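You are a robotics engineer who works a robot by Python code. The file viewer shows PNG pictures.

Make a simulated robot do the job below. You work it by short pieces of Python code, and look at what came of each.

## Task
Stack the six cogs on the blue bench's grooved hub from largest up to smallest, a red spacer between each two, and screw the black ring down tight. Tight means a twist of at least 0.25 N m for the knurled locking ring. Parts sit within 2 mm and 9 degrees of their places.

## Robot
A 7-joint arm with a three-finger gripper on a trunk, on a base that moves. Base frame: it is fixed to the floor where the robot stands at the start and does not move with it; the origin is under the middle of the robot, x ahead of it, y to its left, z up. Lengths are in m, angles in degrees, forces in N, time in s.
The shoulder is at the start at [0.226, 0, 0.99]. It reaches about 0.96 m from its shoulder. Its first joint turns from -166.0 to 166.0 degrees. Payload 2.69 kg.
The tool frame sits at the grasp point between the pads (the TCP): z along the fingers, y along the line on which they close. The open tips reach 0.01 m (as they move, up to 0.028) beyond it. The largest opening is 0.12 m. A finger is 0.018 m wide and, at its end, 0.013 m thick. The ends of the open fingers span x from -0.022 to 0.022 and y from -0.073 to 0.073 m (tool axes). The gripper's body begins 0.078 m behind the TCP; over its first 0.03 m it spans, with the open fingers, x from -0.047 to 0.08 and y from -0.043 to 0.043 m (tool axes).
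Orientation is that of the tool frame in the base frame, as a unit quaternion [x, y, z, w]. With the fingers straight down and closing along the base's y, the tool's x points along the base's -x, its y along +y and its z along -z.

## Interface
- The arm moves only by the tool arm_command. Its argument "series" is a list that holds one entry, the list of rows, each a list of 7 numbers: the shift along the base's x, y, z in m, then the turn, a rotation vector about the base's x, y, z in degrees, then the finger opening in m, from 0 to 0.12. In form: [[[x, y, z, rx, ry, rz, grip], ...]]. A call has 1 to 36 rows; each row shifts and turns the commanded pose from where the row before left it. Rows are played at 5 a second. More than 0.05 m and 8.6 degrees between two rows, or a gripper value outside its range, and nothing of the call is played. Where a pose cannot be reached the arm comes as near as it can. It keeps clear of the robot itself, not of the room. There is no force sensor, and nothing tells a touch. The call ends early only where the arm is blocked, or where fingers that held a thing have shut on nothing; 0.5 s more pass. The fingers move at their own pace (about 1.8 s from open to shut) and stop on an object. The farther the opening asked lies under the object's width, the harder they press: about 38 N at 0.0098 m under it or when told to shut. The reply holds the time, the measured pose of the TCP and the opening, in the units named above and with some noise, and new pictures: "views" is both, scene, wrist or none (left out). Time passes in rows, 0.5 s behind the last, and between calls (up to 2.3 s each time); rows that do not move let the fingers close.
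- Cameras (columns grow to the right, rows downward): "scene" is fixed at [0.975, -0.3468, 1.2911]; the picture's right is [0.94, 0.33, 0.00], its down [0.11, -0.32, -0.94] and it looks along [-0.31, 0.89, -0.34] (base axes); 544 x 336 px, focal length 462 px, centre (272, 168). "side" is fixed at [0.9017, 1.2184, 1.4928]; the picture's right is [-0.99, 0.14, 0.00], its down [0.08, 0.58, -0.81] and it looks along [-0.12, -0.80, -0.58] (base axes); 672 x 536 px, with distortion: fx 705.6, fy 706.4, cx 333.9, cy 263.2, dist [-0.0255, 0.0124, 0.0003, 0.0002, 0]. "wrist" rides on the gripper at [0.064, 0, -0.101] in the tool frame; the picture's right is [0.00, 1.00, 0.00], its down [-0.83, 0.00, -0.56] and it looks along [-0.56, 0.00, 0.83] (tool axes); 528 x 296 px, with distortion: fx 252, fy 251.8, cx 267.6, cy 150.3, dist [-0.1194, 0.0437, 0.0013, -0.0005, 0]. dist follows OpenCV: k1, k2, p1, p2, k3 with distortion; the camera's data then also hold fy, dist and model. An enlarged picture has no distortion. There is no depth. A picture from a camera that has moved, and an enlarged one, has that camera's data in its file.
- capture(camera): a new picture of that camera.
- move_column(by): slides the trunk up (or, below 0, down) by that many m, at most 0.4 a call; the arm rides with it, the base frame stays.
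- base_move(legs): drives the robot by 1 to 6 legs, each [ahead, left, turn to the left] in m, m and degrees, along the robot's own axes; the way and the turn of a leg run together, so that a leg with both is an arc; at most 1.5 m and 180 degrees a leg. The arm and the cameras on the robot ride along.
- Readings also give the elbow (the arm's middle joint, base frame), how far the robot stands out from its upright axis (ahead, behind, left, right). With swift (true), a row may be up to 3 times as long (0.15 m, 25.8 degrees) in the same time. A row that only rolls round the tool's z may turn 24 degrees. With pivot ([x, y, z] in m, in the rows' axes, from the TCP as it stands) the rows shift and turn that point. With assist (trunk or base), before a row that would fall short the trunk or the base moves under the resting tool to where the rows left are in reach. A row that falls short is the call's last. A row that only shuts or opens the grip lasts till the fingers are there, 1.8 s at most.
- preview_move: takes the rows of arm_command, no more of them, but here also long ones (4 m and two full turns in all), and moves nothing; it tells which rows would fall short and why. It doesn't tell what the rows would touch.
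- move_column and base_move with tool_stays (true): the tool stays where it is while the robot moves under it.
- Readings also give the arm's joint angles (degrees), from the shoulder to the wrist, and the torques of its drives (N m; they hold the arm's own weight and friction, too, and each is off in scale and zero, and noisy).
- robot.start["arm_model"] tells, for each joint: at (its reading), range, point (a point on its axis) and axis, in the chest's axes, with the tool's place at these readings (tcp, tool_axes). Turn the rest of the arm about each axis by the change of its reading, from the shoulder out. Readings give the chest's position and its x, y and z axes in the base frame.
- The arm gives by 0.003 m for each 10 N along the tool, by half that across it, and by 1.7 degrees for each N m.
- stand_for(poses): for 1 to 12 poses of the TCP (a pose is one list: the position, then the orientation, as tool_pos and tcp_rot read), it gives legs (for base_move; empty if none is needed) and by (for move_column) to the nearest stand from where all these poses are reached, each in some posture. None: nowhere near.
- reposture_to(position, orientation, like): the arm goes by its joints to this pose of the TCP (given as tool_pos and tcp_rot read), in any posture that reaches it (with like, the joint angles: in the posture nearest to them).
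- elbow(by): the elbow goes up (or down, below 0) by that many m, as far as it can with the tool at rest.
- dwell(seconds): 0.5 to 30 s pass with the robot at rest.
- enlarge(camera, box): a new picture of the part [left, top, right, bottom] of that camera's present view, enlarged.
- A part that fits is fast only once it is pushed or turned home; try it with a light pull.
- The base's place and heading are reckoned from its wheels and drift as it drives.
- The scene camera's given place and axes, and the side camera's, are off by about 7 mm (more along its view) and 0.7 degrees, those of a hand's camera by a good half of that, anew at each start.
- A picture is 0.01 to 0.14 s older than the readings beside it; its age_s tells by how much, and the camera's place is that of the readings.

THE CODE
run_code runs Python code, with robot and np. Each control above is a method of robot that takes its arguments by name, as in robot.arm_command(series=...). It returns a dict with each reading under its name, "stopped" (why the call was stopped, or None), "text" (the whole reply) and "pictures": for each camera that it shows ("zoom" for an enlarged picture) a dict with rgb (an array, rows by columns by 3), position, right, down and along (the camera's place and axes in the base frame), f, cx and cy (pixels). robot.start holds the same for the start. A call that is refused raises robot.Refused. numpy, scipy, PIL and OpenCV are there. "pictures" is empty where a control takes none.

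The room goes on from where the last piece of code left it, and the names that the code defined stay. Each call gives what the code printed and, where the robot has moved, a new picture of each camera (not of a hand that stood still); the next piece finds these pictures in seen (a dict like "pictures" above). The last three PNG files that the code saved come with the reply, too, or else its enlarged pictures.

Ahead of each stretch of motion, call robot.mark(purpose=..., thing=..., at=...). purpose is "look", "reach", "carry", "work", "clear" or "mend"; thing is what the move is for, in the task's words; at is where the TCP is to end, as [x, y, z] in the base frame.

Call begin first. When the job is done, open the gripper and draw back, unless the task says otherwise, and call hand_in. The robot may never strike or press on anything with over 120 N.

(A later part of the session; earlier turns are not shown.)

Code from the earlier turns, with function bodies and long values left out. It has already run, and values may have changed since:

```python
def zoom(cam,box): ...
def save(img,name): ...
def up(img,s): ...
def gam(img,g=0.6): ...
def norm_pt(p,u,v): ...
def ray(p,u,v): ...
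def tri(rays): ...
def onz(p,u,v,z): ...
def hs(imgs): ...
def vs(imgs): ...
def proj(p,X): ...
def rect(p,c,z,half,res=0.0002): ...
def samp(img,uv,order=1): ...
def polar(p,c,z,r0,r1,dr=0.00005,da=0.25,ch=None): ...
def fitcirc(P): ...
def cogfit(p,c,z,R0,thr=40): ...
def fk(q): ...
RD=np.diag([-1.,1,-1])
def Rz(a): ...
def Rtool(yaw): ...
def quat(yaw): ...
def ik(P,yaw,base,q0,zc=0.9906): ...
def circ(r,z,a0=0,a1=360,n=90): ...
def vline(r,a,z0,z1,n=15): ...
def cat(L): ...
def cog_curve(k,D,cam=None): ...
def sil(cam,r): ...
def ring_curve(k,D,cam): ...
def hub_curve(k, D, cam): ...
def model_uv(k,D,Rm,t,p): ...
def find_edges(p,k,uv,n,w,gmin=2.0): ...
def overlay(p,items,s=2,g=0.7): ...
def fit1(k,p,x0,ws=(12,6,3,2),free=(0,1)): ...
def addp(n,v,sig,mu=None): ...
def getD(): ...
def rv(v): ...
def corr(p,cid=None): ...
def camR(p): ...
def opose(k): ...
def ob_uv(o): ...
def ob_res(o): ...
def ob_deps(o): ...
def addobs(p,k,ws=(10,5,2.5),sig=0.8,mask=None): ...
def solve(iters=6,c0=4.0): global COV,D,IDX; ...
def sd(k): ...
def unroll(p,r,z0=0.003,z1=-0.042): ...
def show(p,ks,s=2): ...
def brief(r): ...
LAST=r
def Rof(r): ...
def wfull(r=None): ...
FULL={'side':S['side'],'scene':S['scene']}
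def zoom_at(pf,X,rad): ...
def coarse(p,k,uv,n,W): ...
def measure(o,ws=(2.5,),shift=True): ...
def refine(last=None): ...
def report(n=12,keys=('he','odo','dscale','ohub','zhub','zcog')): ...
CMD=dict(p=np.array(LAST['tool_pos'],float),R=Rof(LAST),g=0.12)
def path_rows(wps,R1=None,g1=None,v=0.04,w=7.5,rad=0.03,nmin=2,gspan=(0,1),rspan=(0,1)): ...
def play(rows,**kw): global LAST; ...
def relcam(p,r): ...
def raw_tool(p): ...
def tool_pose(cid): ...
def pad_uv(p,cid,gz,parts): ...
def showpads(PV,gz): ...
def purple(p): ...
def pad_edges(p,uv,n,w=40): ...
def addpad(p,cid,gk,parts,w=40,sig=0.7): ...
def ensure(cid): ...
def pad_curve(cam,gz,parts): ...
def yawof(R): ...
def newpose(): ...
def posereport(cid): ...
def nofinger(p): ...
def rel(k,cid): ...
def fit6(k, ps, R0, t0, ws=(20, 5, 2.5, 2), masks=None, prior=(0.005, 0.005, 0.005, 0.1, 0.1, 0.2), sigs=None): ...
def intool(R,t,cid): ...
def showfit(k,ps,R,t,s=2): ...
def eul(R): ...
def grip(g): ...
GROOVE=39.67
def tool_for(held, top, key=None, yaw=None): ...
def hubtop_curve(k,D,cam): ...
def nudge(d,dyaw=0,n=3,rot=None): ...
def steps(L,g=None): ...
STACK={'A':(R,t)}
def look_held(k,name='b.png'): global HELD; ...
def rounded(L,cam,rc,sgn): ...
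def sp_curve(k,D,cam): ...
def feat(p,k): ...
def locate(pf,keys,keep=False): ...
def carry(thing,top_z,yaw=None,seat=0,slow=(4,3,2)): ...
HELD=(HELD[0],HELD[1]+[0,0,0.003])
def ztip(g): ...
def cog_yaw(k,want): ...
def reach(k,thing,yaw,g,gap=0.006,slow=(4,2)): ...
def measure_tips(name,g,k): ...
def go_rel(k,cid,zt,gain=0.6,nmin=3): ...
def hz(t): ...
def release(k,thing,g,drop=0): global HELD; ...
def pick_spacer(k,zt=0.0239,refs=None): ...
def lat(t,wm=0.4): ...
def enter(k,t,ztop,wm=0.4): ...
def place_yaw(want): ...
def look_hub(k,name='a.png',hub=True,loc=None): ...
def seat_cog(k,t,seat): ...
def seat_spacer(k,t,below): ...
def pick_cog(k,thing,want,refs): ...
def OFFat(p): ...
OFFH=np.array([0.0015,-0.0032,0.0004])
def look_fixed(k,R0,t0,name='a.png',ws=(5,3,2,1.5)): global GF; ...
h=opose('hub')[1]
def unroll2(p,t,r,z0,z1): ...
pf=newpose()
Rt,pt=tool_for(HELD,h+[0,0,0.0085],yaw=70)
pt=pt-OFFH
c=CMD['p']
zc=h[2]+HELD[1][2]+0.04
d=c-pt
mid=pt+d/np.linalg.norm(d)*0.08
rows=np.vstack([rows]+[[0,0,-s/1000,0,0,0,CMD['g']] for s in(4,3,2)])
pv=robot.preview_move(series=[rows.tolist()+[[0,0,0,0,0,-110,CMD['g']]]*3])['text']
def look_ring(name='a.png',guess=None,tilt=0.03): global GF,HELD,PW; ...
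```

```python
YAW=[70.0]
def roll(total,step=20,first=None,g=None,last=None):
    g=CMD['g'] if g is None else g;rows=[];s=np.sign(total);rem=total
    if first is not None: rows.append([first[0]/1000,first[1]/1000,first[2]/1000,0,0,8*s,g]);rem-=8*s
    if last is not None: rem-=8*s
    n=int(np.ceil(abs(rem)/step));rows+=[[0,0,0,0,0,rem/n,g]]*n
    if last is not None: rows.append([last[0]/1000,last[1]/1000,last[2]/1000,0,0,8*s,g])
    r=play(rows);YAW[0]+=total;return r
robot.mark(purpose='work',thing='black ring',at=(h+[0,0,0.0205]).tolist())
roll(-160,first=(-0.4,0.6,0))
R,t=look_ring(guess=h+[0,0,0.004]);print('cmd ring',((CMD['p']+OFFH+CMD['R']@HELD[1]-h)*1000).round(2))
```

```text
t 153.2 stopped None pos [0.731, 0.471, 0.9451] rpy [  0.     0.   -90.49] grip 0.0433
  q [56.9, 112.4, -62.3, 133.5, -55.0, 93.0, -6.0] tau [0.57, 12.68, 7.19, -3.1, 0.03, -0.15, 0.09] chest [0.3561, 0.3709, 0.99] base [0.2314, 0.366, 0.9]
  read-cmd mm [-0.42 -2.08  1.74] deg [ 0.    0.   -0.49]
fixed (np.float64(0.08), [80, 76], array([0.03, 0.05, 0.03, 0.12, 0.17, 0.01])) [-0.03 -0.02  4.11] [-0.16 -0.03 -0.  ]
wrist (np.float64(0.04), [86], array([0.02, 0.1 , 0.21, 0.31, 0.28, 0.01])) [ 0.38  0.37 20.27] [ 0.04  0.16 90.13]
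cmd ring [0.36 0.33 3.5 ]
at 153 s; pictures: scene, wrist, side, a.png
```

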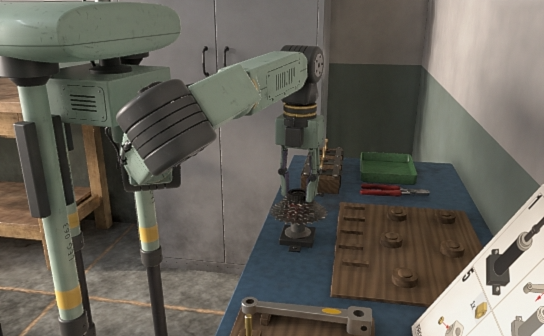

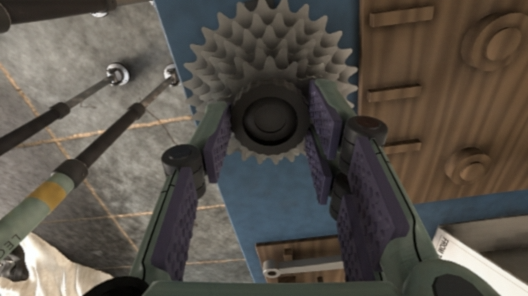

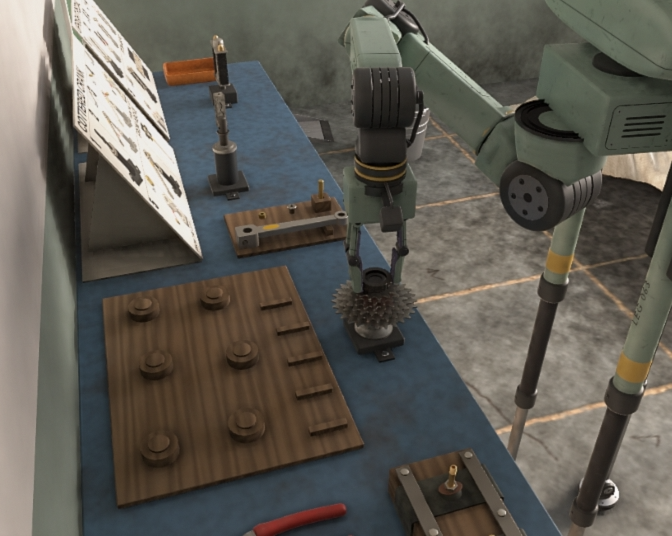

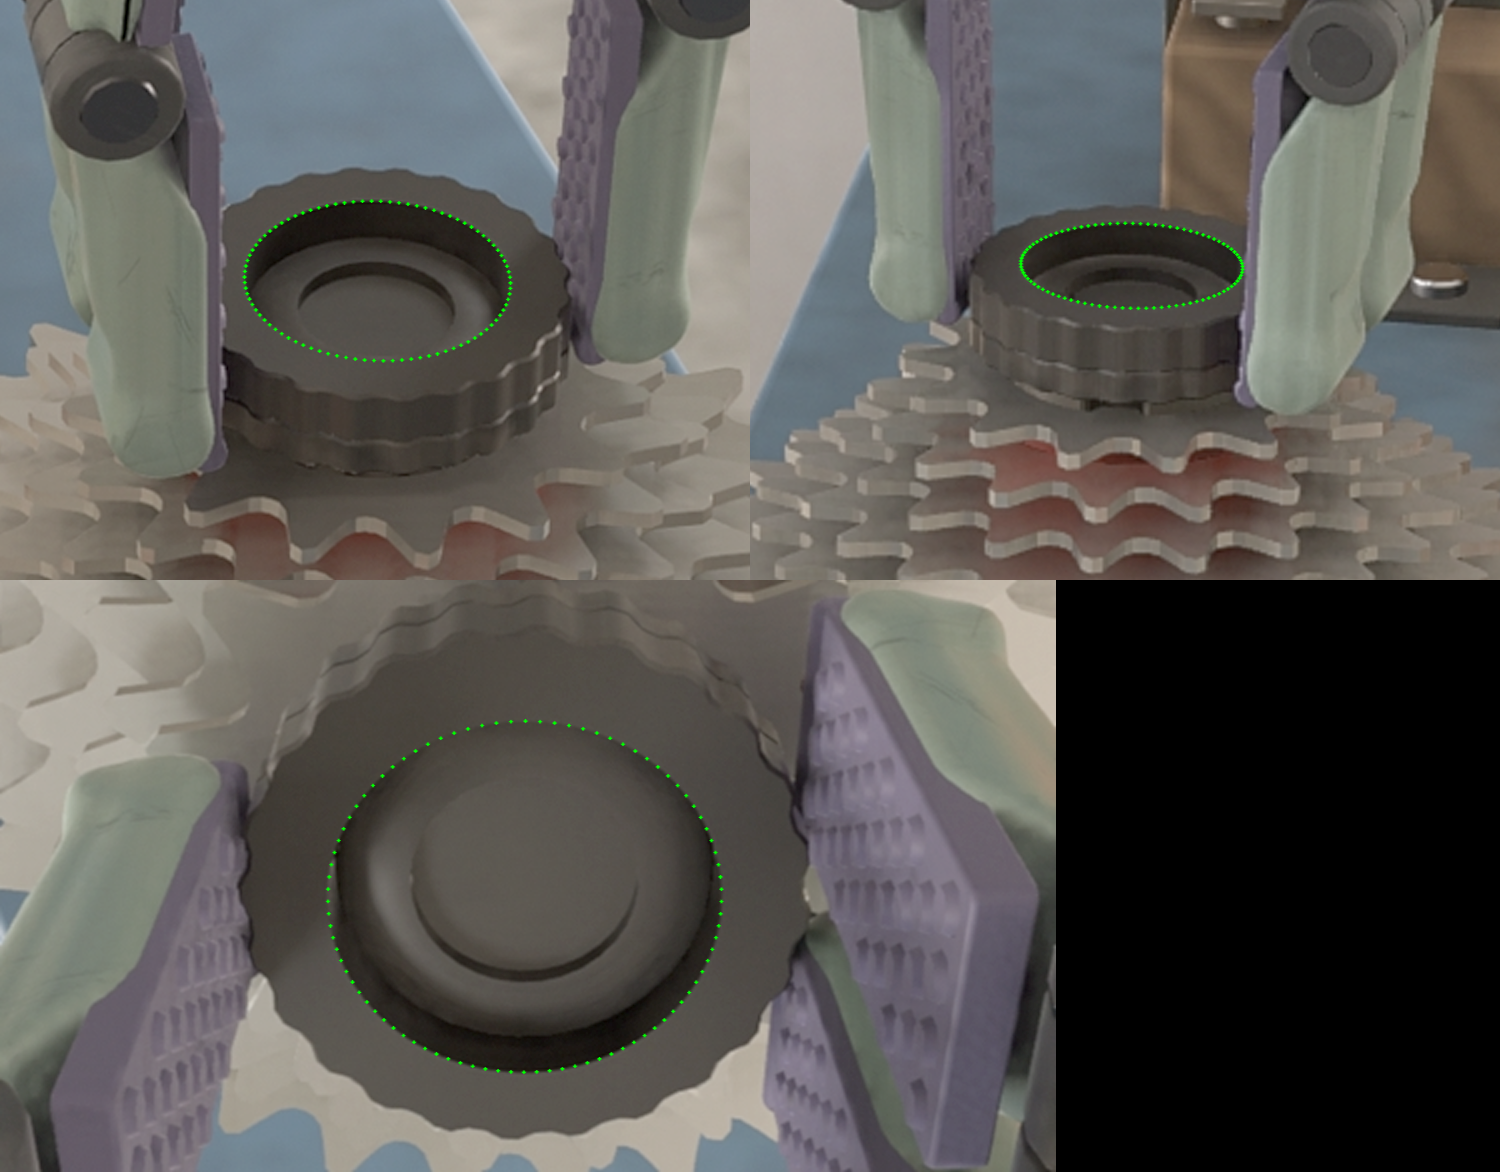

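```python
pv=robot.preview_move(series=[[[0,0,0,0,0,-85,CMD['g']]]*2])['text'];print(pv);assert pv.startswith('every')
roll(-170,step=22)
R,t=look_ring(guess=h+[0,0,0.0036]);ZR=hz(t)
def regrip(back,z_in_tool=0.0203):
    robot.mark(purpose='reach',thing='black ring',at=(h+[0,0,ZR/1000+z_in_tool]).tolist())
    grip(0.054)
    dz=(h[2]+ZR/1000+z_in_tool-0.0-CMD['p'][2])*1000
    roll(back,step=23.5,last=(0,0,dz))
    grip(0.032)
    robot.mark(purpose='work',thing='black ring',at=(h+[0,0,ZR/1000+z_in_tool-0.0009]).tolist())
def stroke(deg):
    global ZR,R,t
    roll(-deg,step=22,first=(0,0,-0.6*deg/360))
    z0=ZR;R,t=look_ring(guess=h+[0,0,(ZR-deg/360)/1000]);ZR=hz(t);print('>>> ring top',round(ZR,2),'went down',round(z0-ZR,2),'expected',round(deg/360,2))
assert abs(ZR-3.64)<0.15
regrip(330);R,t=look_ring(guess=h+[0,0,ZR/1000]);assert abs(hz(t)-ZR)<0.15
stroke(330)
```

```text
every row is in reach
t 155.1 stopped None pos [0.7321, 0.4709, 0.9444] rpy [-0.01 -0.16 99.73] grip 0.0433
  q [59.3, 116.3, -63.3, 133.5, -53.2, 89.1, 161.2] tau [0.93, 11.91, 7.05, -3.09, 0.57, 0.86, 0.12] chest [0.3563, 0.3711, 0.99] base [0.2314, 0.3661, 0.9]
  read-cmd mm [ 0.68 -2.18  1.04] deg [ 0.16  0.01 -0.27]
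fixed (np.float64(0.08), [64, 89], array([0.03, 0.05, 0.03, 0.16, 0.18, 0.01])) [-0.06 -0.05  3.63] [-0.12  0.02  0.  ]
wrist (np.float64(0.06), [79], array([0.03, 0.11, 0.22, 0.33, 0.31, 0.01])) [ 0.34  0.37 20.34] [  0.13  -0.06 -99.99]
t 155.9 stopped None pos [0.7318, 0.4699, 0.9434] rpy [ 0.15 -0.18 99.65] grip 0.0541
  q [59.4, 116.3, -63.3, 133.8, -53.2, 88.9, 161.4] tau [0.27, 11.92, 8.07, -4.98, -0.06, 0.14, -0.01] chest [0.3562, 0.3708, 0.99] base [0.2313, 0.366, 0.9]
  read-cmd mm [ 0.38 -3.18  0.04] deg [ 0.15  0.18 -0.34]
t 159.4 stopped None pos [0.7317, 0.4705, 0.9453] rpy [ 0.04  0.25 69.96] grip 0.0541
  q [49.5, 100.1, -58.3, 133.4, -60.0, 105.0, -158.6] tau [0.65, 13.33, 8.17, -3.31, 0.09, 0.12, 0.05] chest [0.3563, 0.371, 0.9903] base [0.2313, 0.366, 0.9]
  read-cmd mm [ 0.28 -2.58  1.38] deg [-0.23  0.12 -0.04]
t 160.3 stopped None pos [0.732, 0.4704, 0.9454] rpy [ 0.04  0.25 69.96] grip 0.0427
  q [49.6, 100.1, -58.3, 133.4, -60.0, 105.0, -158.6] tau [0.12, 14.19, 8.34, -3.24, 0.38, -0.01, 0.03] chest [0.3563, 0.3708, 0.9902] base [0.2314, 0.366, 0.9]
  read-cmd mm [ 0.58 -2.68  1.48] deg [-0.23  0.12 -0.04]
fixed (np.float64(0.09), [83, 67], array([0.03, 0.05, 0.03, 0.13, 0.18, 0.01])) [-0.04 -0.04  3.63] [-0.12  0.02  0.  ]
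wrist (np.float64(0.05), [85], array([0.04, 0.1 , 0.22, 0.32, 0.29, 0.01])) [-0.17  0.44 21.04] [  0.08  -0.37 -70.2 ]
t 163.9 stopped None pos [0.731, 0.4703, 0.9451] rpy [-0.07  0.09 99.82] grip 0.0427
  q [58.2, 114.6, -63.0, 133.6, -54.2, 90.7, 162.4] tau [0.79, 12.93, 8.23, -4.33, -0.05, 0.0, 0.16] chest [0.3563, 0.3709, 0.9903] base [0.2313, 0.366, 0.9]
  read-cmd mm [-0.42 -2.78  1.73] deg [-0.07 -0.09 -0.18]
fixed (np.float64(0.08), [61, 89], array([0.03, 0.05, 0.03, 0.15, 0.18, 0.01])) [-0.06 -0.02  2.71] [-0.19  0.01  0.  ]
wrist (np.float64(0.06), [81], array([0.03, 0.1 , 0.2 , 0.32, 0.31, 0.01])) [-0.13  0.47 20.91] [  0.31  -0.09 -99.96]
>>> ring top 2.71 went down 0.91 expected 0.92
at 164 s; pictures: scene, wrist, side, a.png
```

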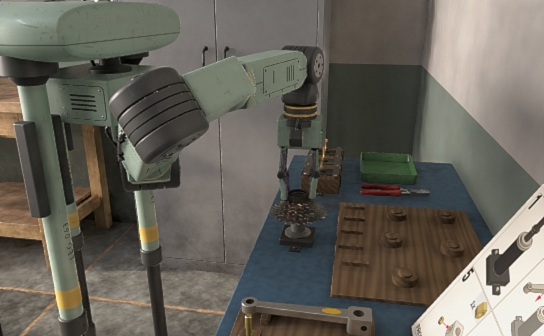

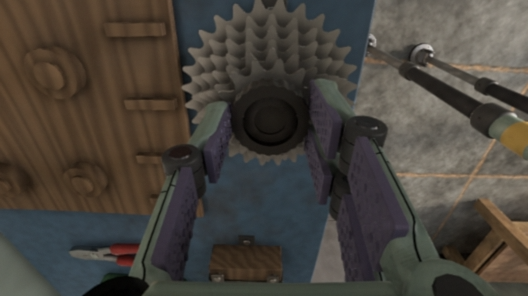

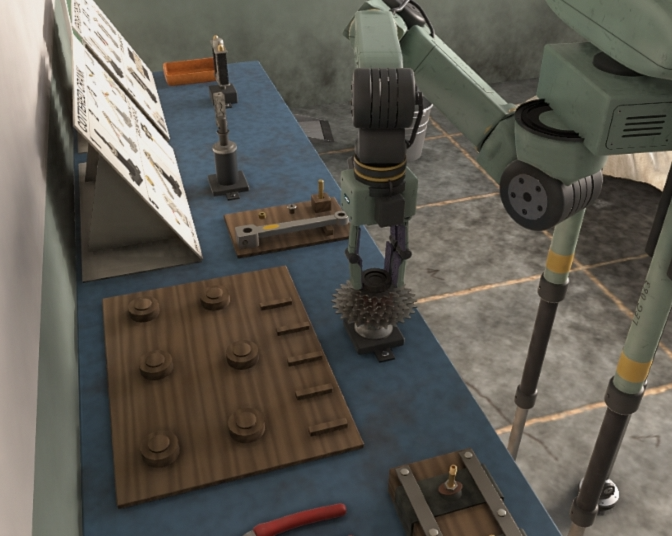

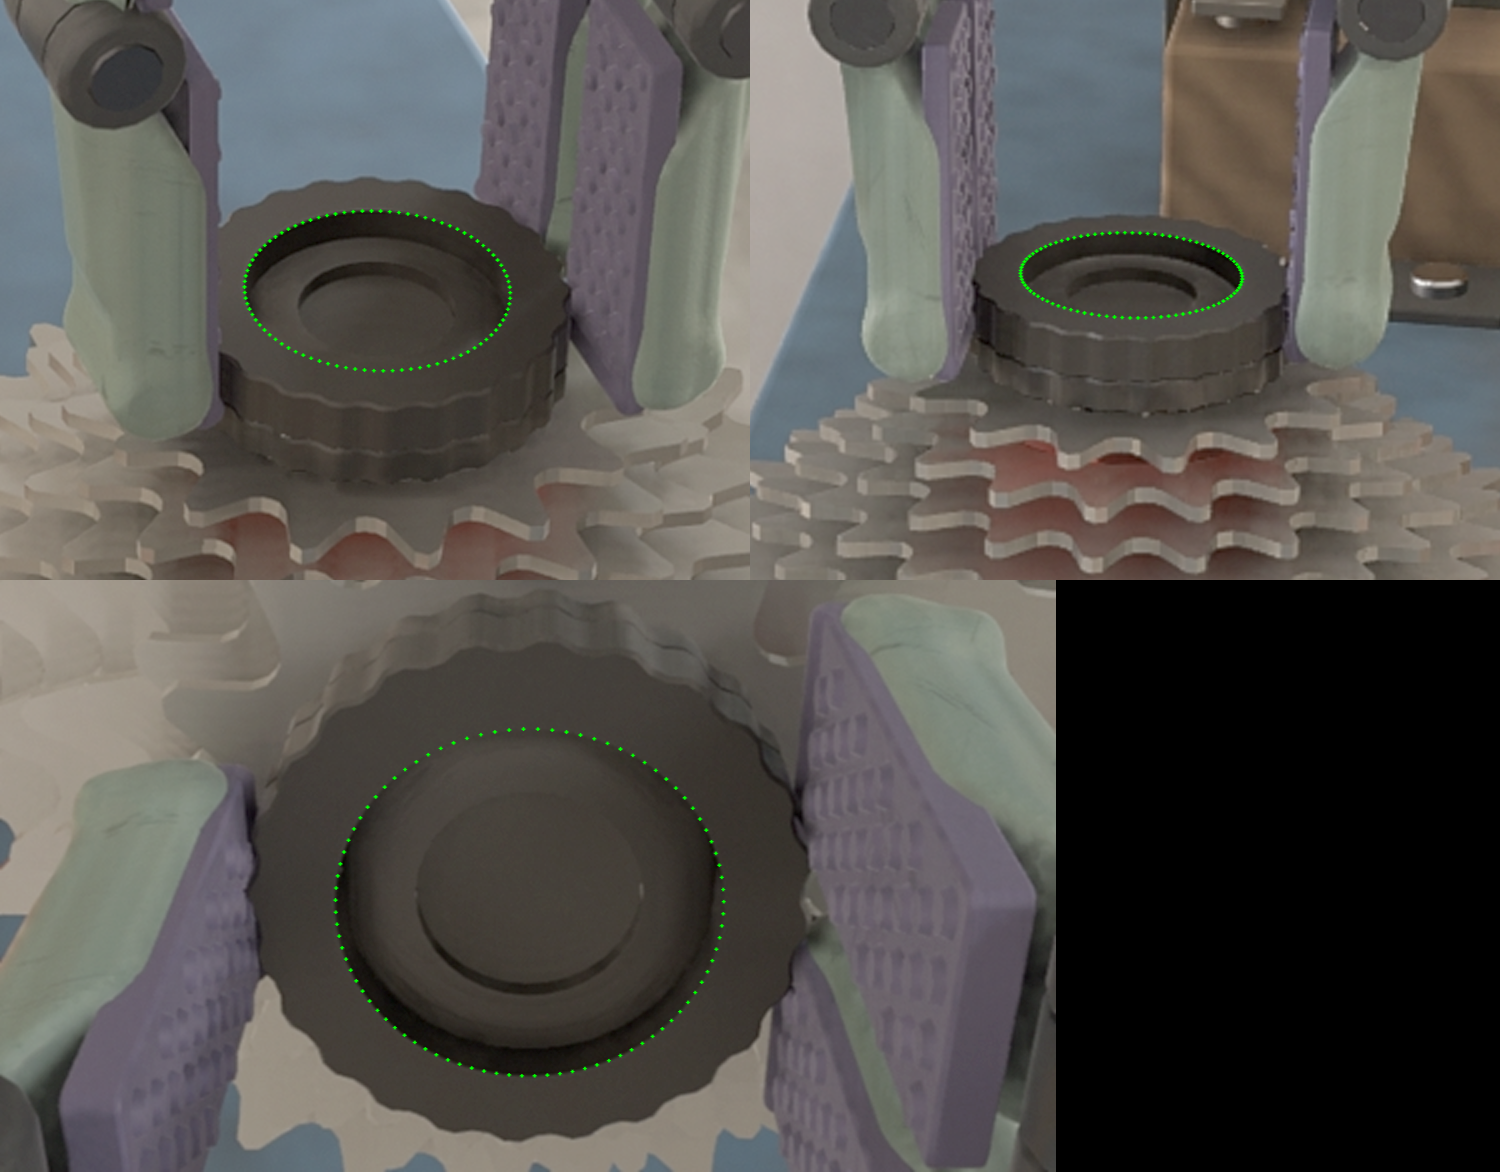

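```python
regrip(334);stroke(334)
assert abs(ZR-1.78)<0.15 and abs(LAST['joint torques'][6])<0.25
regrip(334);stroke(334)
```

```text
t 164.7 stopped None pos [0.731, 0.4702, 0.9451] rpy [-0.07  0.09 99.66] grip 0.0539
  q [58.3, 114.7, -63.0, 133.6, -54.2, 90.6, 162.4] tau [0.56, 11.99, 8.51, -4.41, -0.08, 0.14, 0.01] chest [0.3562, 0.3709, 0.9904] base [0.2313, 0.366, 0.9]
  read-cmd mm [-0.42 -2.88  1.73] deg [-0.07 -0.09 -0.34]
t 168.1 stopped None pos [0.7305, 0.4701, 0.945] rpy [ 0.09 -0.07 73.9 ] grip 0.0539
  q [50.4, 100.9, -58.8, 133.5, -59.6, 103.7, -163.3] tau [0.3, 14.92, 7.94, -3.93, 0.0, 0.1, 0.08] chest [0.3563, 0.3709, 0.9906] base [0.2314, 0.366, 0.9]
  read-cmd mm [-0.92 -2.98  2.  ] deg [ 0.09  0.07 -0.1 ]
t 169.1 stopped None pos [0.7311, 0.4699, 0.9452] rpy [ 0.09 -0.07 73.83] grip 0.0428
  q [50.4, 100.9, -58.7, 133.5, -59.7, 103.8, -163.2] tau [0.09, 13.75, 8.68, -3.1, 0.62, -0.07, 0.07] chest [0.3564, 0.3708, 0.9906] base [0.2314, 0.366, 0.9]
  read-cmd mm [-0.32 -3.18  2.2 ] deg [ 0.09  0.07 -0.17]
t 172.8 stopped None pos [0.7323, 0.4714, 0.9434] rpy [ 0.01  0.16 99.57] grip 0.0428
  q [57.5, 113.6, -62.9, 133.5, -54.7, 91.7, 163.5] tau [-0.63, 12.24, 8.34, -3.38, 1.29, -0.3, 0.1] chest [0.3565, 0.3707, 0.9902] base [0.2314, 0.366, 0.9]
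  read-cmd mm [ 0.88 -1.68  0.95] deg [-0.16 -0.01 -0.43]
fixed (np.float64(0.08), [71, 66], array([0.03, 0.06, 0.03, 0.17, 0.18, 0.01])) [-0.04 -0.03  1.77] [-0.18  0.05  0.  ]
wrist (np.float64(0.07), [84], array([0.03, 0.09, 0.2 , 0.32, 0.32, 0.01])) [-0.24  0.61 21.12] [  0.01  -0.22 -99.75]
>>> ring top 1.77 went down 0.94 expected 0.93
t 173.3 stopped None pos [0.7301, 0.4713, 0.9432] rpy [ 0.1   0.24 99.82] grip 0.0538
  q [57.4, 113.6, -62.8, 133.7, -54.6, 91.7, 163.3] tau [0.09, 12.48, 8.47, -4.76, -0.04, 0.09, 0.0] chest [0.3562, 0.3709, 0.9902] base [0.2313, 0.366, 0.9]
  read-cmd mm [-1.32 -1.78  0.75] deg [-0.25  0.06 -0.18]
t 176.7 stopped None pos [0.7311, 0.4716, 0.9424] rpy [ 0.41 -0.02 74.31] grip 0.0538
  q [49.7, 99.5, -58.6, 133.8, -60.4, 104.7, -162.8] tau [-0.05, 14.2, 8.9, -3.31, -0.17, 0.1, 0.07] chest [0.3562, 0.3709, 0.9908] base [0.2314, 0.366, 0.9]
  read-cmd mm [-0.32 -1.48  0.34] deg [0.14 0.39 0.31]
t 177.6 stopped None pos [0.7316, 0.4707, 0.9419] rpy [ 0.07  0.09 73.9 ] grip 0.0428
  q [49.6, 99.7, -58.7, 133.7, -60.5, 104.8, -162.5] tau [-0.22, 14.43, 8.21, -2.78, 0.55, -0.03, 0.11] chest [0.3564, 0.3708, 0.9907] base [0.2314, 0.366, 0.9]
  read-cmd mm [ 0.18 -2.38 -0.16] deg [-0.07  0.09 -0.1 ]
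t 181.7 stopped None pos [0.733, 0.4716, 0.9419] rpy [ -0.07   0.09 100.14] grip 0.0428
  q [58.7, 115.5, -63.6, 133.9, -54.1, 89.5, 161.6] tau [0.71, 12.78, 10.33, -5.0, 0.64, 0.41, 0.08] chest [0.3566, 0.371, 0.9905] base [0.2313, 0.366, 0.9]
  read-cmd mm [ 1.58 -1.48  0.39] deg [-0.07 -0.09  0.14]
fixed (np.float64(0.08), [65, 62], array([0.04, 0.06, 0.04, 0.18, 0.22, 0.01])) [-0.05 -0.07  0.83] [-0.11  0.06  0.  ]
wrist (np.float64(0.15), [89], array([0.03, 0.1 , 0.2 , 0.34, 0.33, 0.01])) [-0.02  0.59 19.64] [  -0.19    0.68 -100.4 ]
>>> ring top 0.83 went down 0.94 expected 0.93
at 182 s; pictures: scene, wrist, side, a.png
```

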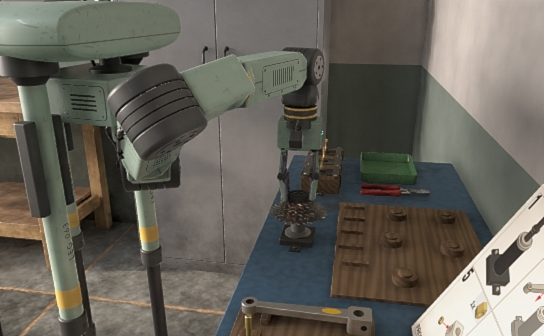

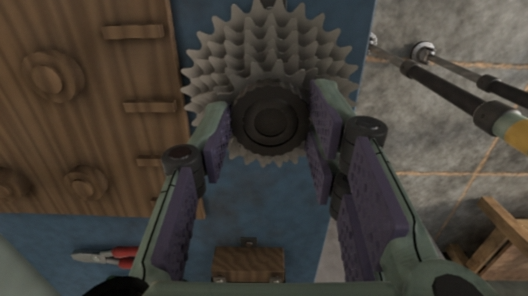

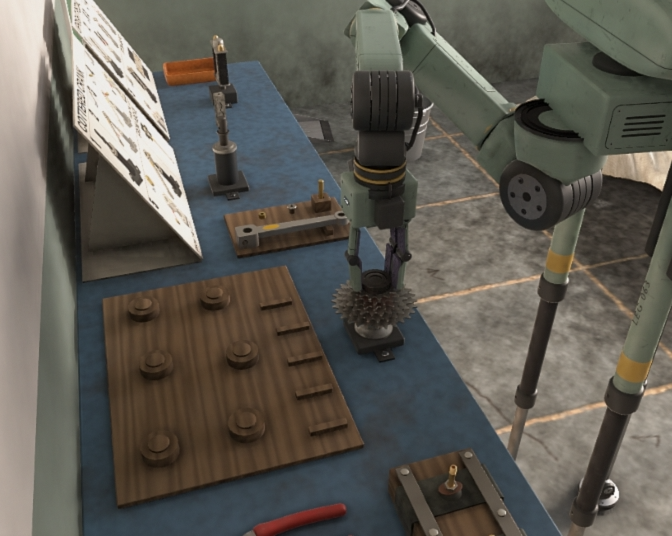

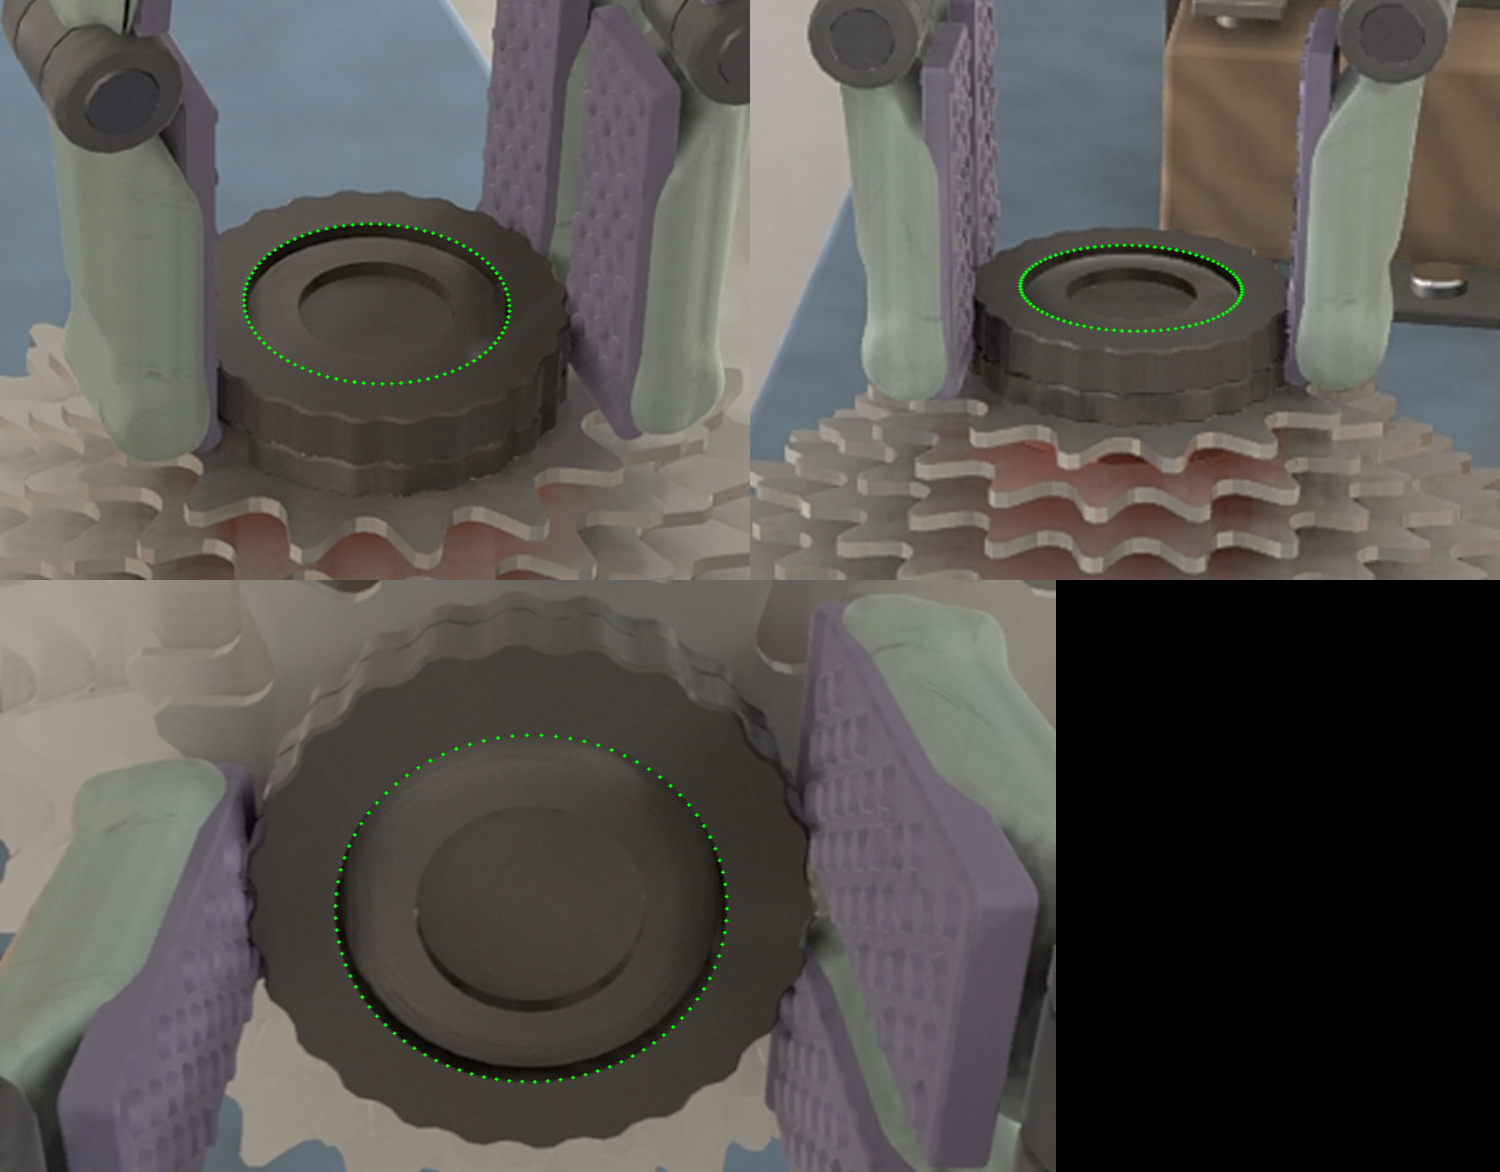

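```python
regrip(334,0.0210);stroke(100)
T7=[(YAW[0],LAST['joint torques'][6])]
while LAST['joint torques'][6]<0.2 and YAW[0]>-245 and not LAST['stopped']:
    roll(-16,step=16);T7.append((YAW[0],LAST['joint torques'][6]))
print(T7)
R,t=look_ring(guess=h+[0,0,(0.83-(74-YAW[0])/360)/1000]);ZR=hz(t)
```

```text
t 183.1 stopped None pos [0.731, 0.4701, 0.9417] rpy [ -0.07   0.09 100.14] grip 0.054
  q [58.8, 115.5, -63.5, 133.9, -53.9, 89.5, 161.6] tau [0.04, 11.91, 8.07, -4.39, -0.09, 0.07, 0.06] chest [0.3563, 0.3709, 0.9906] base [0.2313, 0.366, 0.9]
  read-cmd mm [-0.42 -2.98  0.19] deg [-0.07 -0.09  0.14]
t 186.6 stopped None pos [0.7314, 0.4709, 0.943] rpy [-0.04  0.32 74.15] grip 0.054
  q [48.7, 98.4, -57.9, 133.7, -60.7, 106.3, -161.8] tau [1.11, 13.73, 8.69, -3.12, -0.02, 0.04, -0.01] chest [0.3563, 0.371, 0.9905] base [0.2313, 0.366, 0.9]
  read-cmd mm [-0.02 -2.18  1.18] deg [-0.32  0.05  0.15]
t 187.5 stopped None pos [0.7319, 0.4707, 0.943] rpy [-0.02  0.16 74.15] grip 0.0429
  q [48.8, 98.4, -57.9, 133.7, -60.8, 106.3, -161.9] tau [-0.09, 14.15, 8.48, -2.72, 0.5, -0.02, 0.09] chest [0.3564, 0.3708, 0.9905] base [0.2314, 0.366, 0.9]
  read-cmd mm [ 0.48 -2.38  1.18] deg [-0.16  0.02  0.15]
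t 189.1 stopped None pos [0.7312, 0.471, 0.9427] rpy [ -0.03   0.11 -26.02] grip 0.0429
  q [55.7, 109.9, -62.0, 133.9, -56.4, 94.7, -68.8] tau [-0.28, 12.59, 8.36, -4.73, -0.04, 0.15, 0.07] chest [0.356, 0.3713, 0.991] base [0.2314, 0.366, 0.9]
  read-cmd mm [-0.22 -2.08  1.04] deg [ 0.03  0.11 -0.02]
fixed (np.float64(0.28), [28, 33], array([0.07, 0.09, 0.05, 0.24, 0.4 , 0.01])) [-0.94 -0.49 -1.13] [ 3.2  -1.37  0.04]
wrist (np.float64(0.07), [90], array([0.09, 0.04, 0.19, 0.29, 0.29, 0.01])) [-0.4   0.4  21.59] [ 0.04 -0.12 25.64]
>>> ring top -1.13 went down 1.96 expected 0.28
t 189.7 stopped None pos [0.7312, 0.4711, 0.9427] rpy [  0.     0.   -41.84] grip 0.0429
  q [55.7, 110.0, -62.0, 133.9, -56.4, 94.6, -53.0] tau [0.53, 13.22, 8.35, -4.29, -0.02, 0.04, 0.11] chest [0.3561, 0.3712, 0.991] base [0.2314, 0.366, 0.9]
  read-cmd mm [-0.22 -1.98  1.04] deg [0.   0.   0.16]
t 190.4 stopped None pos [0.7313, 0.4709, 0.9427] rpy [  0.16  -0.05 -57.49] grip 0.0429
  q [55.7, 109.9, -61.9, 133.9, -56.5, 94.7, -37.2] tau [-0.35, 12.76, 8.86, -4.4, 0.13, -0.43, 0.38] chest [0.356, 0.3712, 0.9908] base [0.2314, 0.366, 0.9]
  read-cmd mm [-0.12 -2.18  1.04] deg [ 0.04 -0.16  0.51]
[(-26.0, 0.07), (-42.0, 0.11), (-58.0, 0.38)]
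fixed (np.float64(0.31), [32, 73], array([0.05, 0.1 , 0.05, 0.25, 0.3 , 0.01])) [-0.14 -0.07  0.05] [-2.1   0.27  0.  ]
wrist (np.float64(0.06), [90], array([0.06, 0.08, 0.19, 0.29, 0.29, 0.01])) [-0.03  0.47 21.63] [-0.07 -0.08 57.28]
at 190 s; pictures: scene, wrist, side, a.png
```

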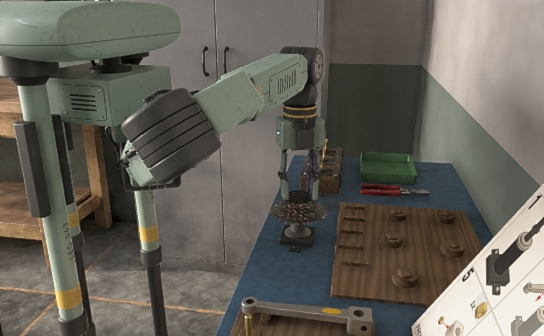

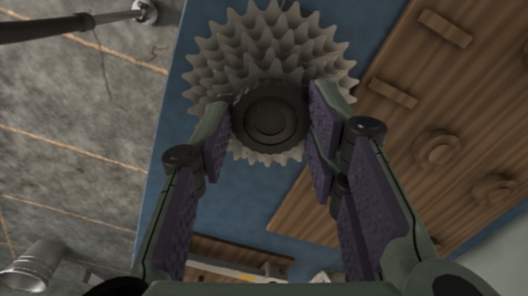

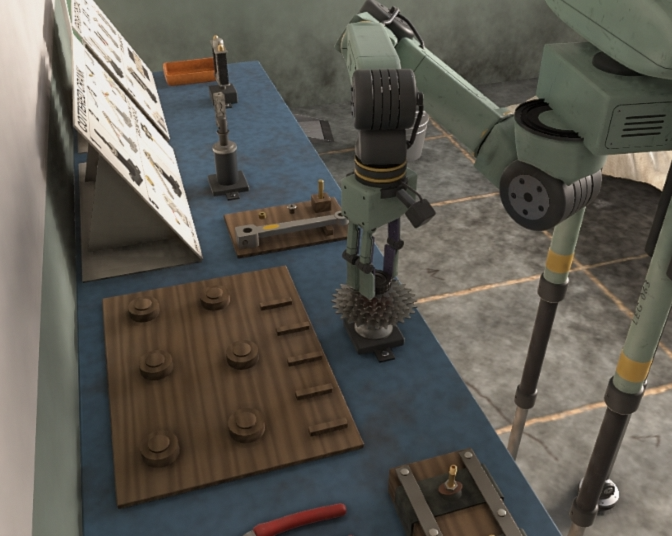

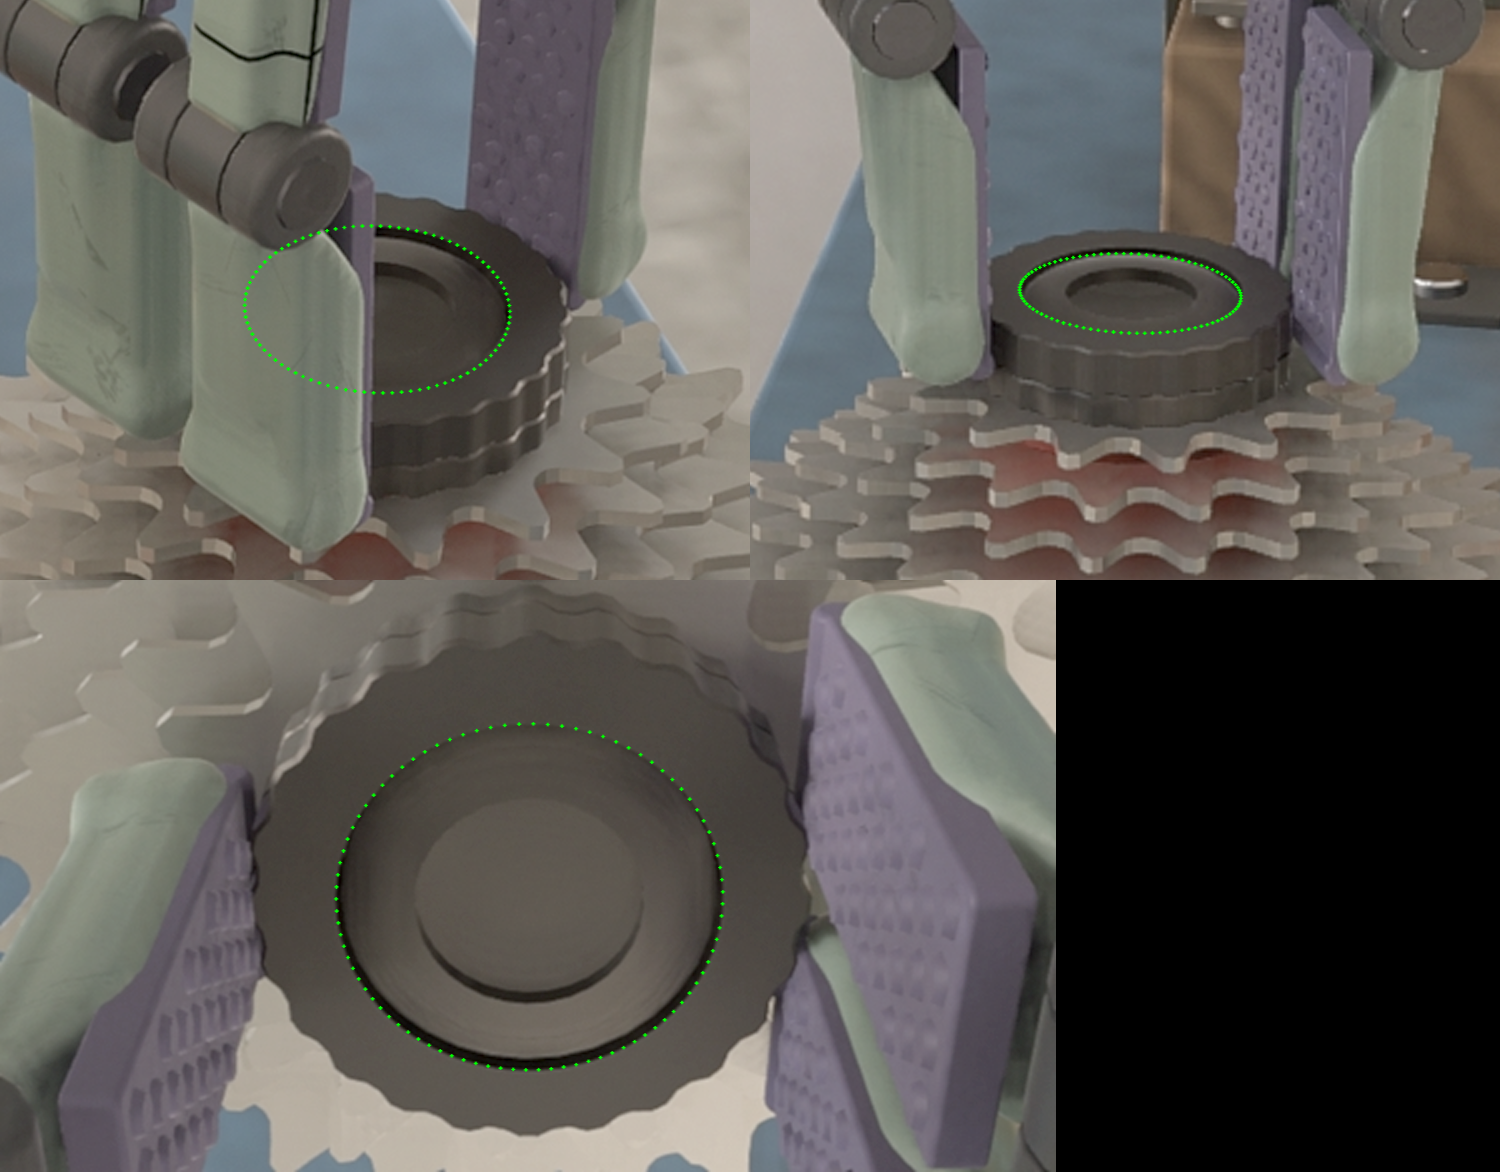

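```python
n=0
while LAST['joint torques'][6]<0.55 and n<4 and not LAST['stopped']:
    roll(-4);T7.append((YAW[0],LAST['joint torques'][6]));n+=1
print(T7)
PW0=PW;R,t=look_ring(guess=h+[0,0,0.00045],tilt=0.003)
```

```text
t 190.8 stopped None pos [0.7313, 0.4708, 0.9427] rpy [  0.16  -0.04 -61.34] grip 0.0429
  q [56.2, 110.7, -62.2, 133.9, -56.1, 93.9, -33.9] tau [0.58, 12.85, 8.3, -4.4, 0.1, -0.21, 0.37] chest [0.3559, 0.3712, 0.9908] base [0.2313, 0.366, 0.9]
  read-cmd mm [-0.12 -2.28  1.04] deg [ 0.04 -0.16  0.66]
t 191.3 stopped None pos [0.7313, 0.4707, 0.9427] rpy [ -0.03  -0.16 -65.19] grip 0.0429
  q [56.7, 111.6, -62.4, 133.9, -55.8, 93.1, -30.6] tau [1.03, 13.25, 8.33, -4.83, 0.02, -0.23, 0.45] chest [0.3559, 0.3712, 0.9908] base [0.2313, 0.366, 0.9]
  read-cmd mm [-0.12 -2.38  1.04] deg [-0.16 -0.03  0.81]
t 191.8 stopped None pos [0.7313, 0.4707, 0.9427] rpy [  0.04  -0.25 -68.97] grip 0.0429
  q [56.3, 111.1, -62.2, 133.9, -56.0, 93.8, -26.4] tau [0.46, 12.68, 7.36, -4.32, -0.05, -0.11, 0.5] chest [0.3559, 0.3716, 0.99] base [0.2314, 0.366, 0.9]
  read-cmd mm [-0.12 -2.38  1.04] deg [-0.23 -0.12  1.03]
t 192.3 stopped None pos [0.7312, 0.4708, 0.9427] rpy [  0.11  -0.34 -72.91] grip 0.0429
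  q [56.7, 112.1, -62.5, 133.9, -55.6, 93.0, -22.9] tau [0.26, 12.22, 7.37, -4.14, 0.33, -0.72, 0.47] chest [0.3558, 0.3714, 0.99] base [0.2314, 0.366, 0.9]
  read-cmd mm [-0.22 -2.28  1.04] deg [-0.3  -0.21  1.09]
[(-26.0, 0.07), (-42.0, 0.11), (-58.0, 0.38), (-62.0, 0.37), (-66.0, 0.45), (-70.0, 0.5), (-74.0, 0.47)]
fixed (np.float64(0.14), [42, 53], array([0.05, 0.08, 0.05, 0.15, 0.15, 0.01])) [-0.3  -0.89 -0.19] [-0.04 -0.01 -0.  ]
wrist (np.float64(0.09), [85], array([0.03, 0.07, 0.14, 0.15, 0.15, 0.01])) [ 0.36  0.58 21.5 ] [-0.1   0.32 72.75]
at 192 s; pictures: scene, wrist, side, a.png
```

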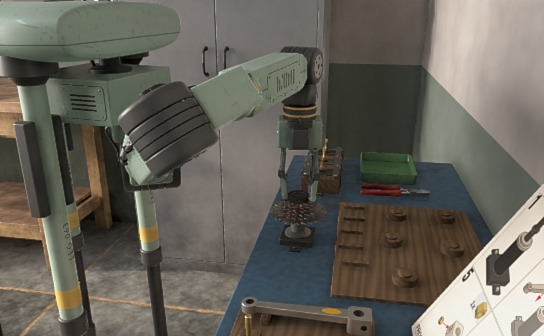

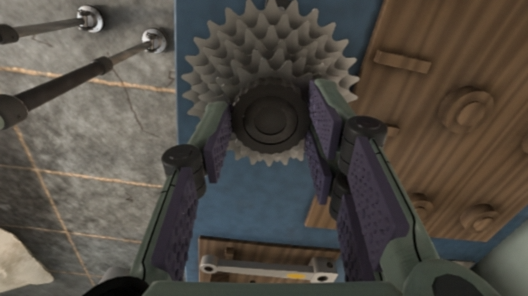

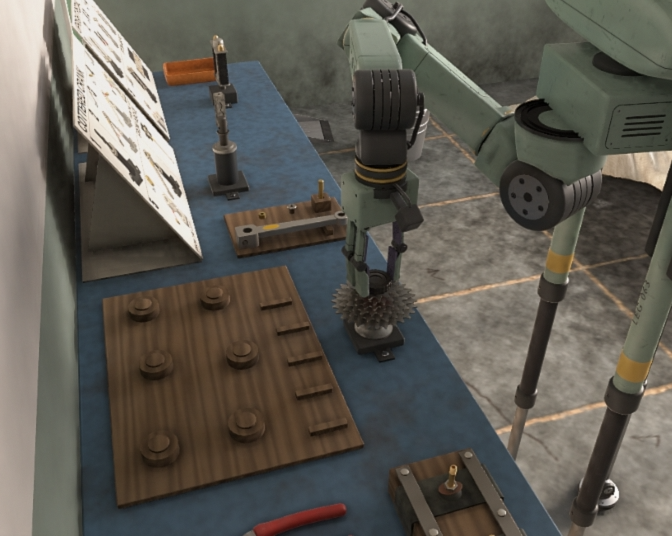

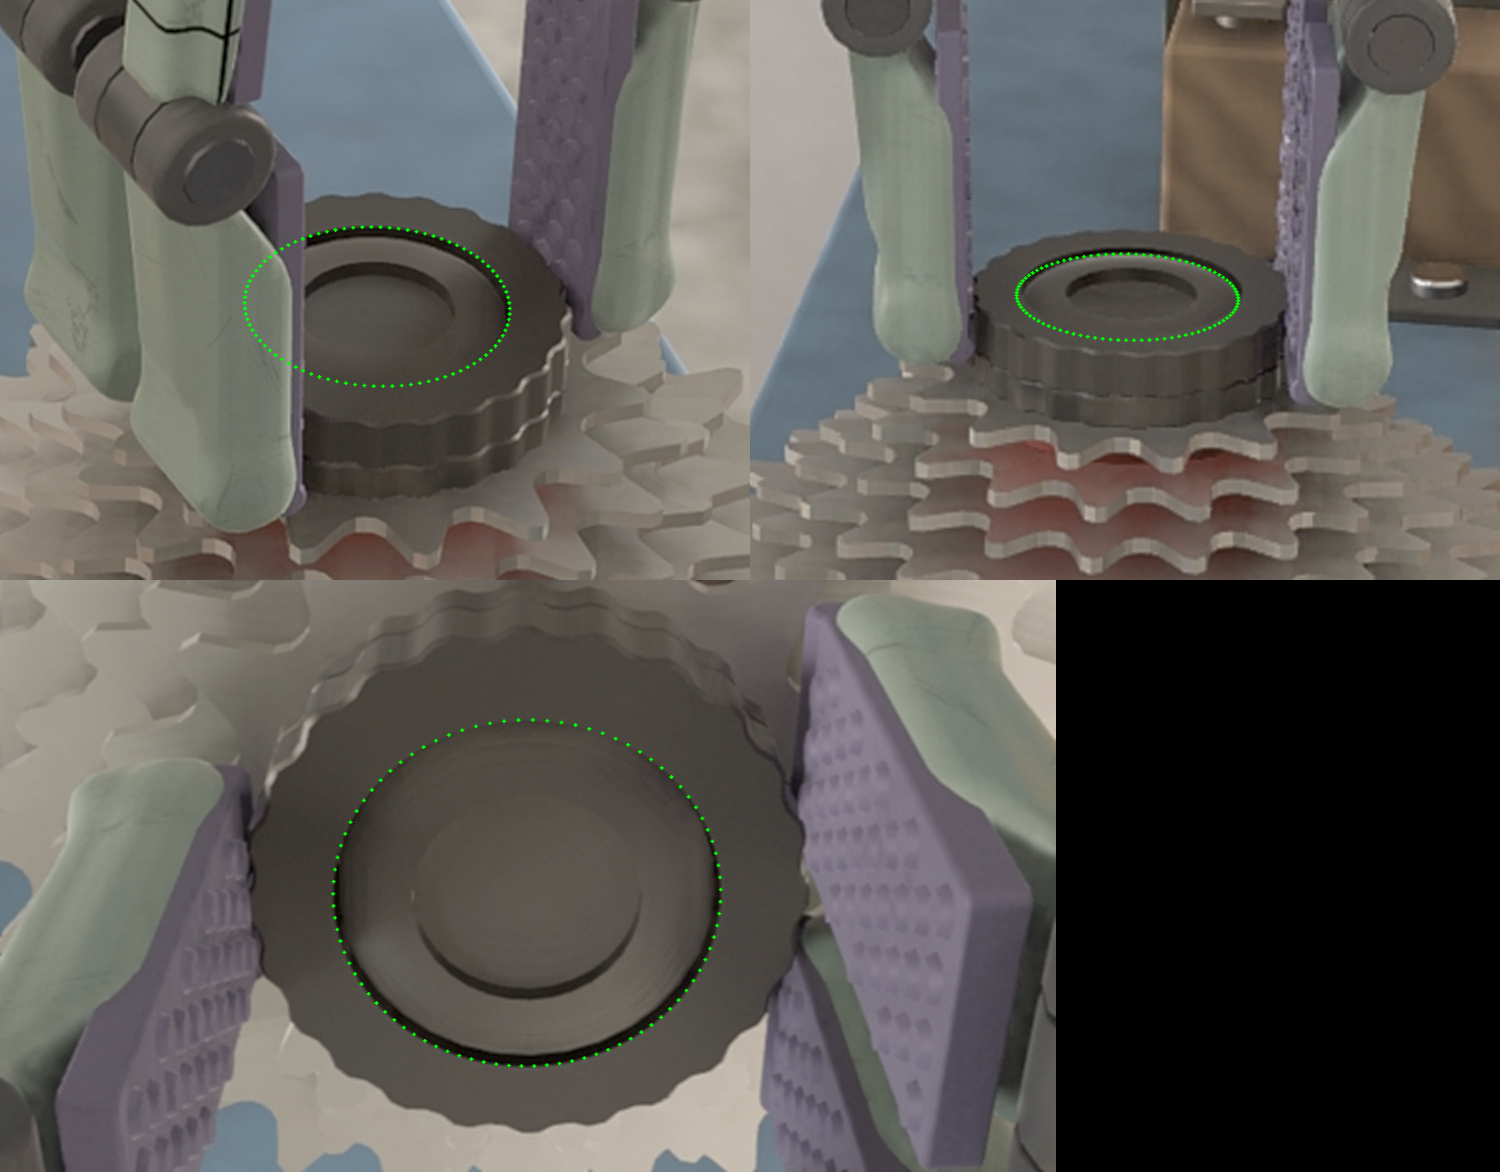

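```python
robot.mark(purpose='clear',thing='black ring',at=(CMD['p']+[0,0,0.11]).tolist())
grip(0.058)
rows=path_rows([CMD['p']+[0,0,0.11]],g1=0.09,v=0.03,gspan=(0.15,1))
pv=robot.preview_move(series=[rows.tolist()])['text'];print(pv);assert pv.startswith('every')
play(rows)
GF={c:zoom_at(FULL[c],h-[0,0,0.02],0.064) for c in FULL};ps=list(GF.values())
for k in 'ABCDEF':
    R,t=fit6(k,ps,*STACK[k],ws=(3,2,1.5));print(k,fit6.info[:2],((t-h)*1000).round(2),eul(R),'key',round((eul(R)[2]-GROOVE+60)%120-60,2))
pz=[zoom_at(FULL[c],h,0.03) for c in FULL]
R,t=fit6('ring',pz,np.eye(3),h+[-0.00004,-0.00004,0.00042],ws=(1.2,1),prior=(.001,.001,.001,.03,.03,1e-4));print('ring',fit6.info[:2],((t-h)*1000).round(2),eul(R))
save(gam(hs([up(ps[0]['rgb'],1.25),up(ps[1]['rgb'],2)[:,80:-80]]),0.75),'a.png')
```

```text
t 193.0 stopped None pos [0.7311, 0.4704, 0.9431] rpy [  0.11   0.23 -73.99] grip 0.0574
  q [57.0, 111.9, -62.6, 134.0, -55.5, 92.6, -22.2] tau [0.5, 13.16, 8.21, -4.64, -0.08, 0.0, 0.12] chest [0.3559, 0.3717, 0.9899] base [0.2313, 0.366, 0.9]
  read-cmd mm [-0.32 -2.68  1.44] deg [ 0.25 -0.05  0.01]
every row is in reach
t 194.4 stopped None pos [0.7303, 0.4703, 1.0526] rpy [  0.11   0.23 -74.06] grip 0.0902
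  q [56.1, 117.8, -50.9, 120.9, -45.0, 103.5, -24.7] tau [0.13, 12.65, 7.48, -4.96, -0.13, -0.08, 0.09] chest [0.3559, 0.3717, 0.9899] base [0.2313, 0.366, 0.9]
  read-cmd mm [-1.12 -2.78  0.94] deg [ 0.25 -0.05 -0.06]
A (np.float64(0.25), [271, 263]) [  0.22  -0.1  -37.44] [  0.01  -0.02 159.56] key -0.11
B (np.float64(0.37), [197, 220]) [  0.29   0.08 -31.99] [ 0.02 -0.01 39.75] key 0.08
C (np.float64(0.27), [186, 196]) [  0.2   -0.14 -26.61] [  0.07  -0.03 159.54] key -0.13
D (np.float64(0.29), [151, 166]) [  0.27  -0.21 -21.22] [-0.13 -0.05 39.29] key -0.38
E (np.float64(0.23), [141, 138]) [ -0.28   0.02 -15.82] [ -0.04  -0.06 -80.23] key 0.1
F (np.float64(0.23), [127, 127]) [  0.21   0.13 -10.42] [-0.02 -0.03 39.4 ] key -0.27
ring (np.float64(0.09), [74, 54]) [-0.02 -0.04  0.49] [-0.02  0.04  0.  ]
at 194 s; pictures: scene, wrist, side, a.png
```

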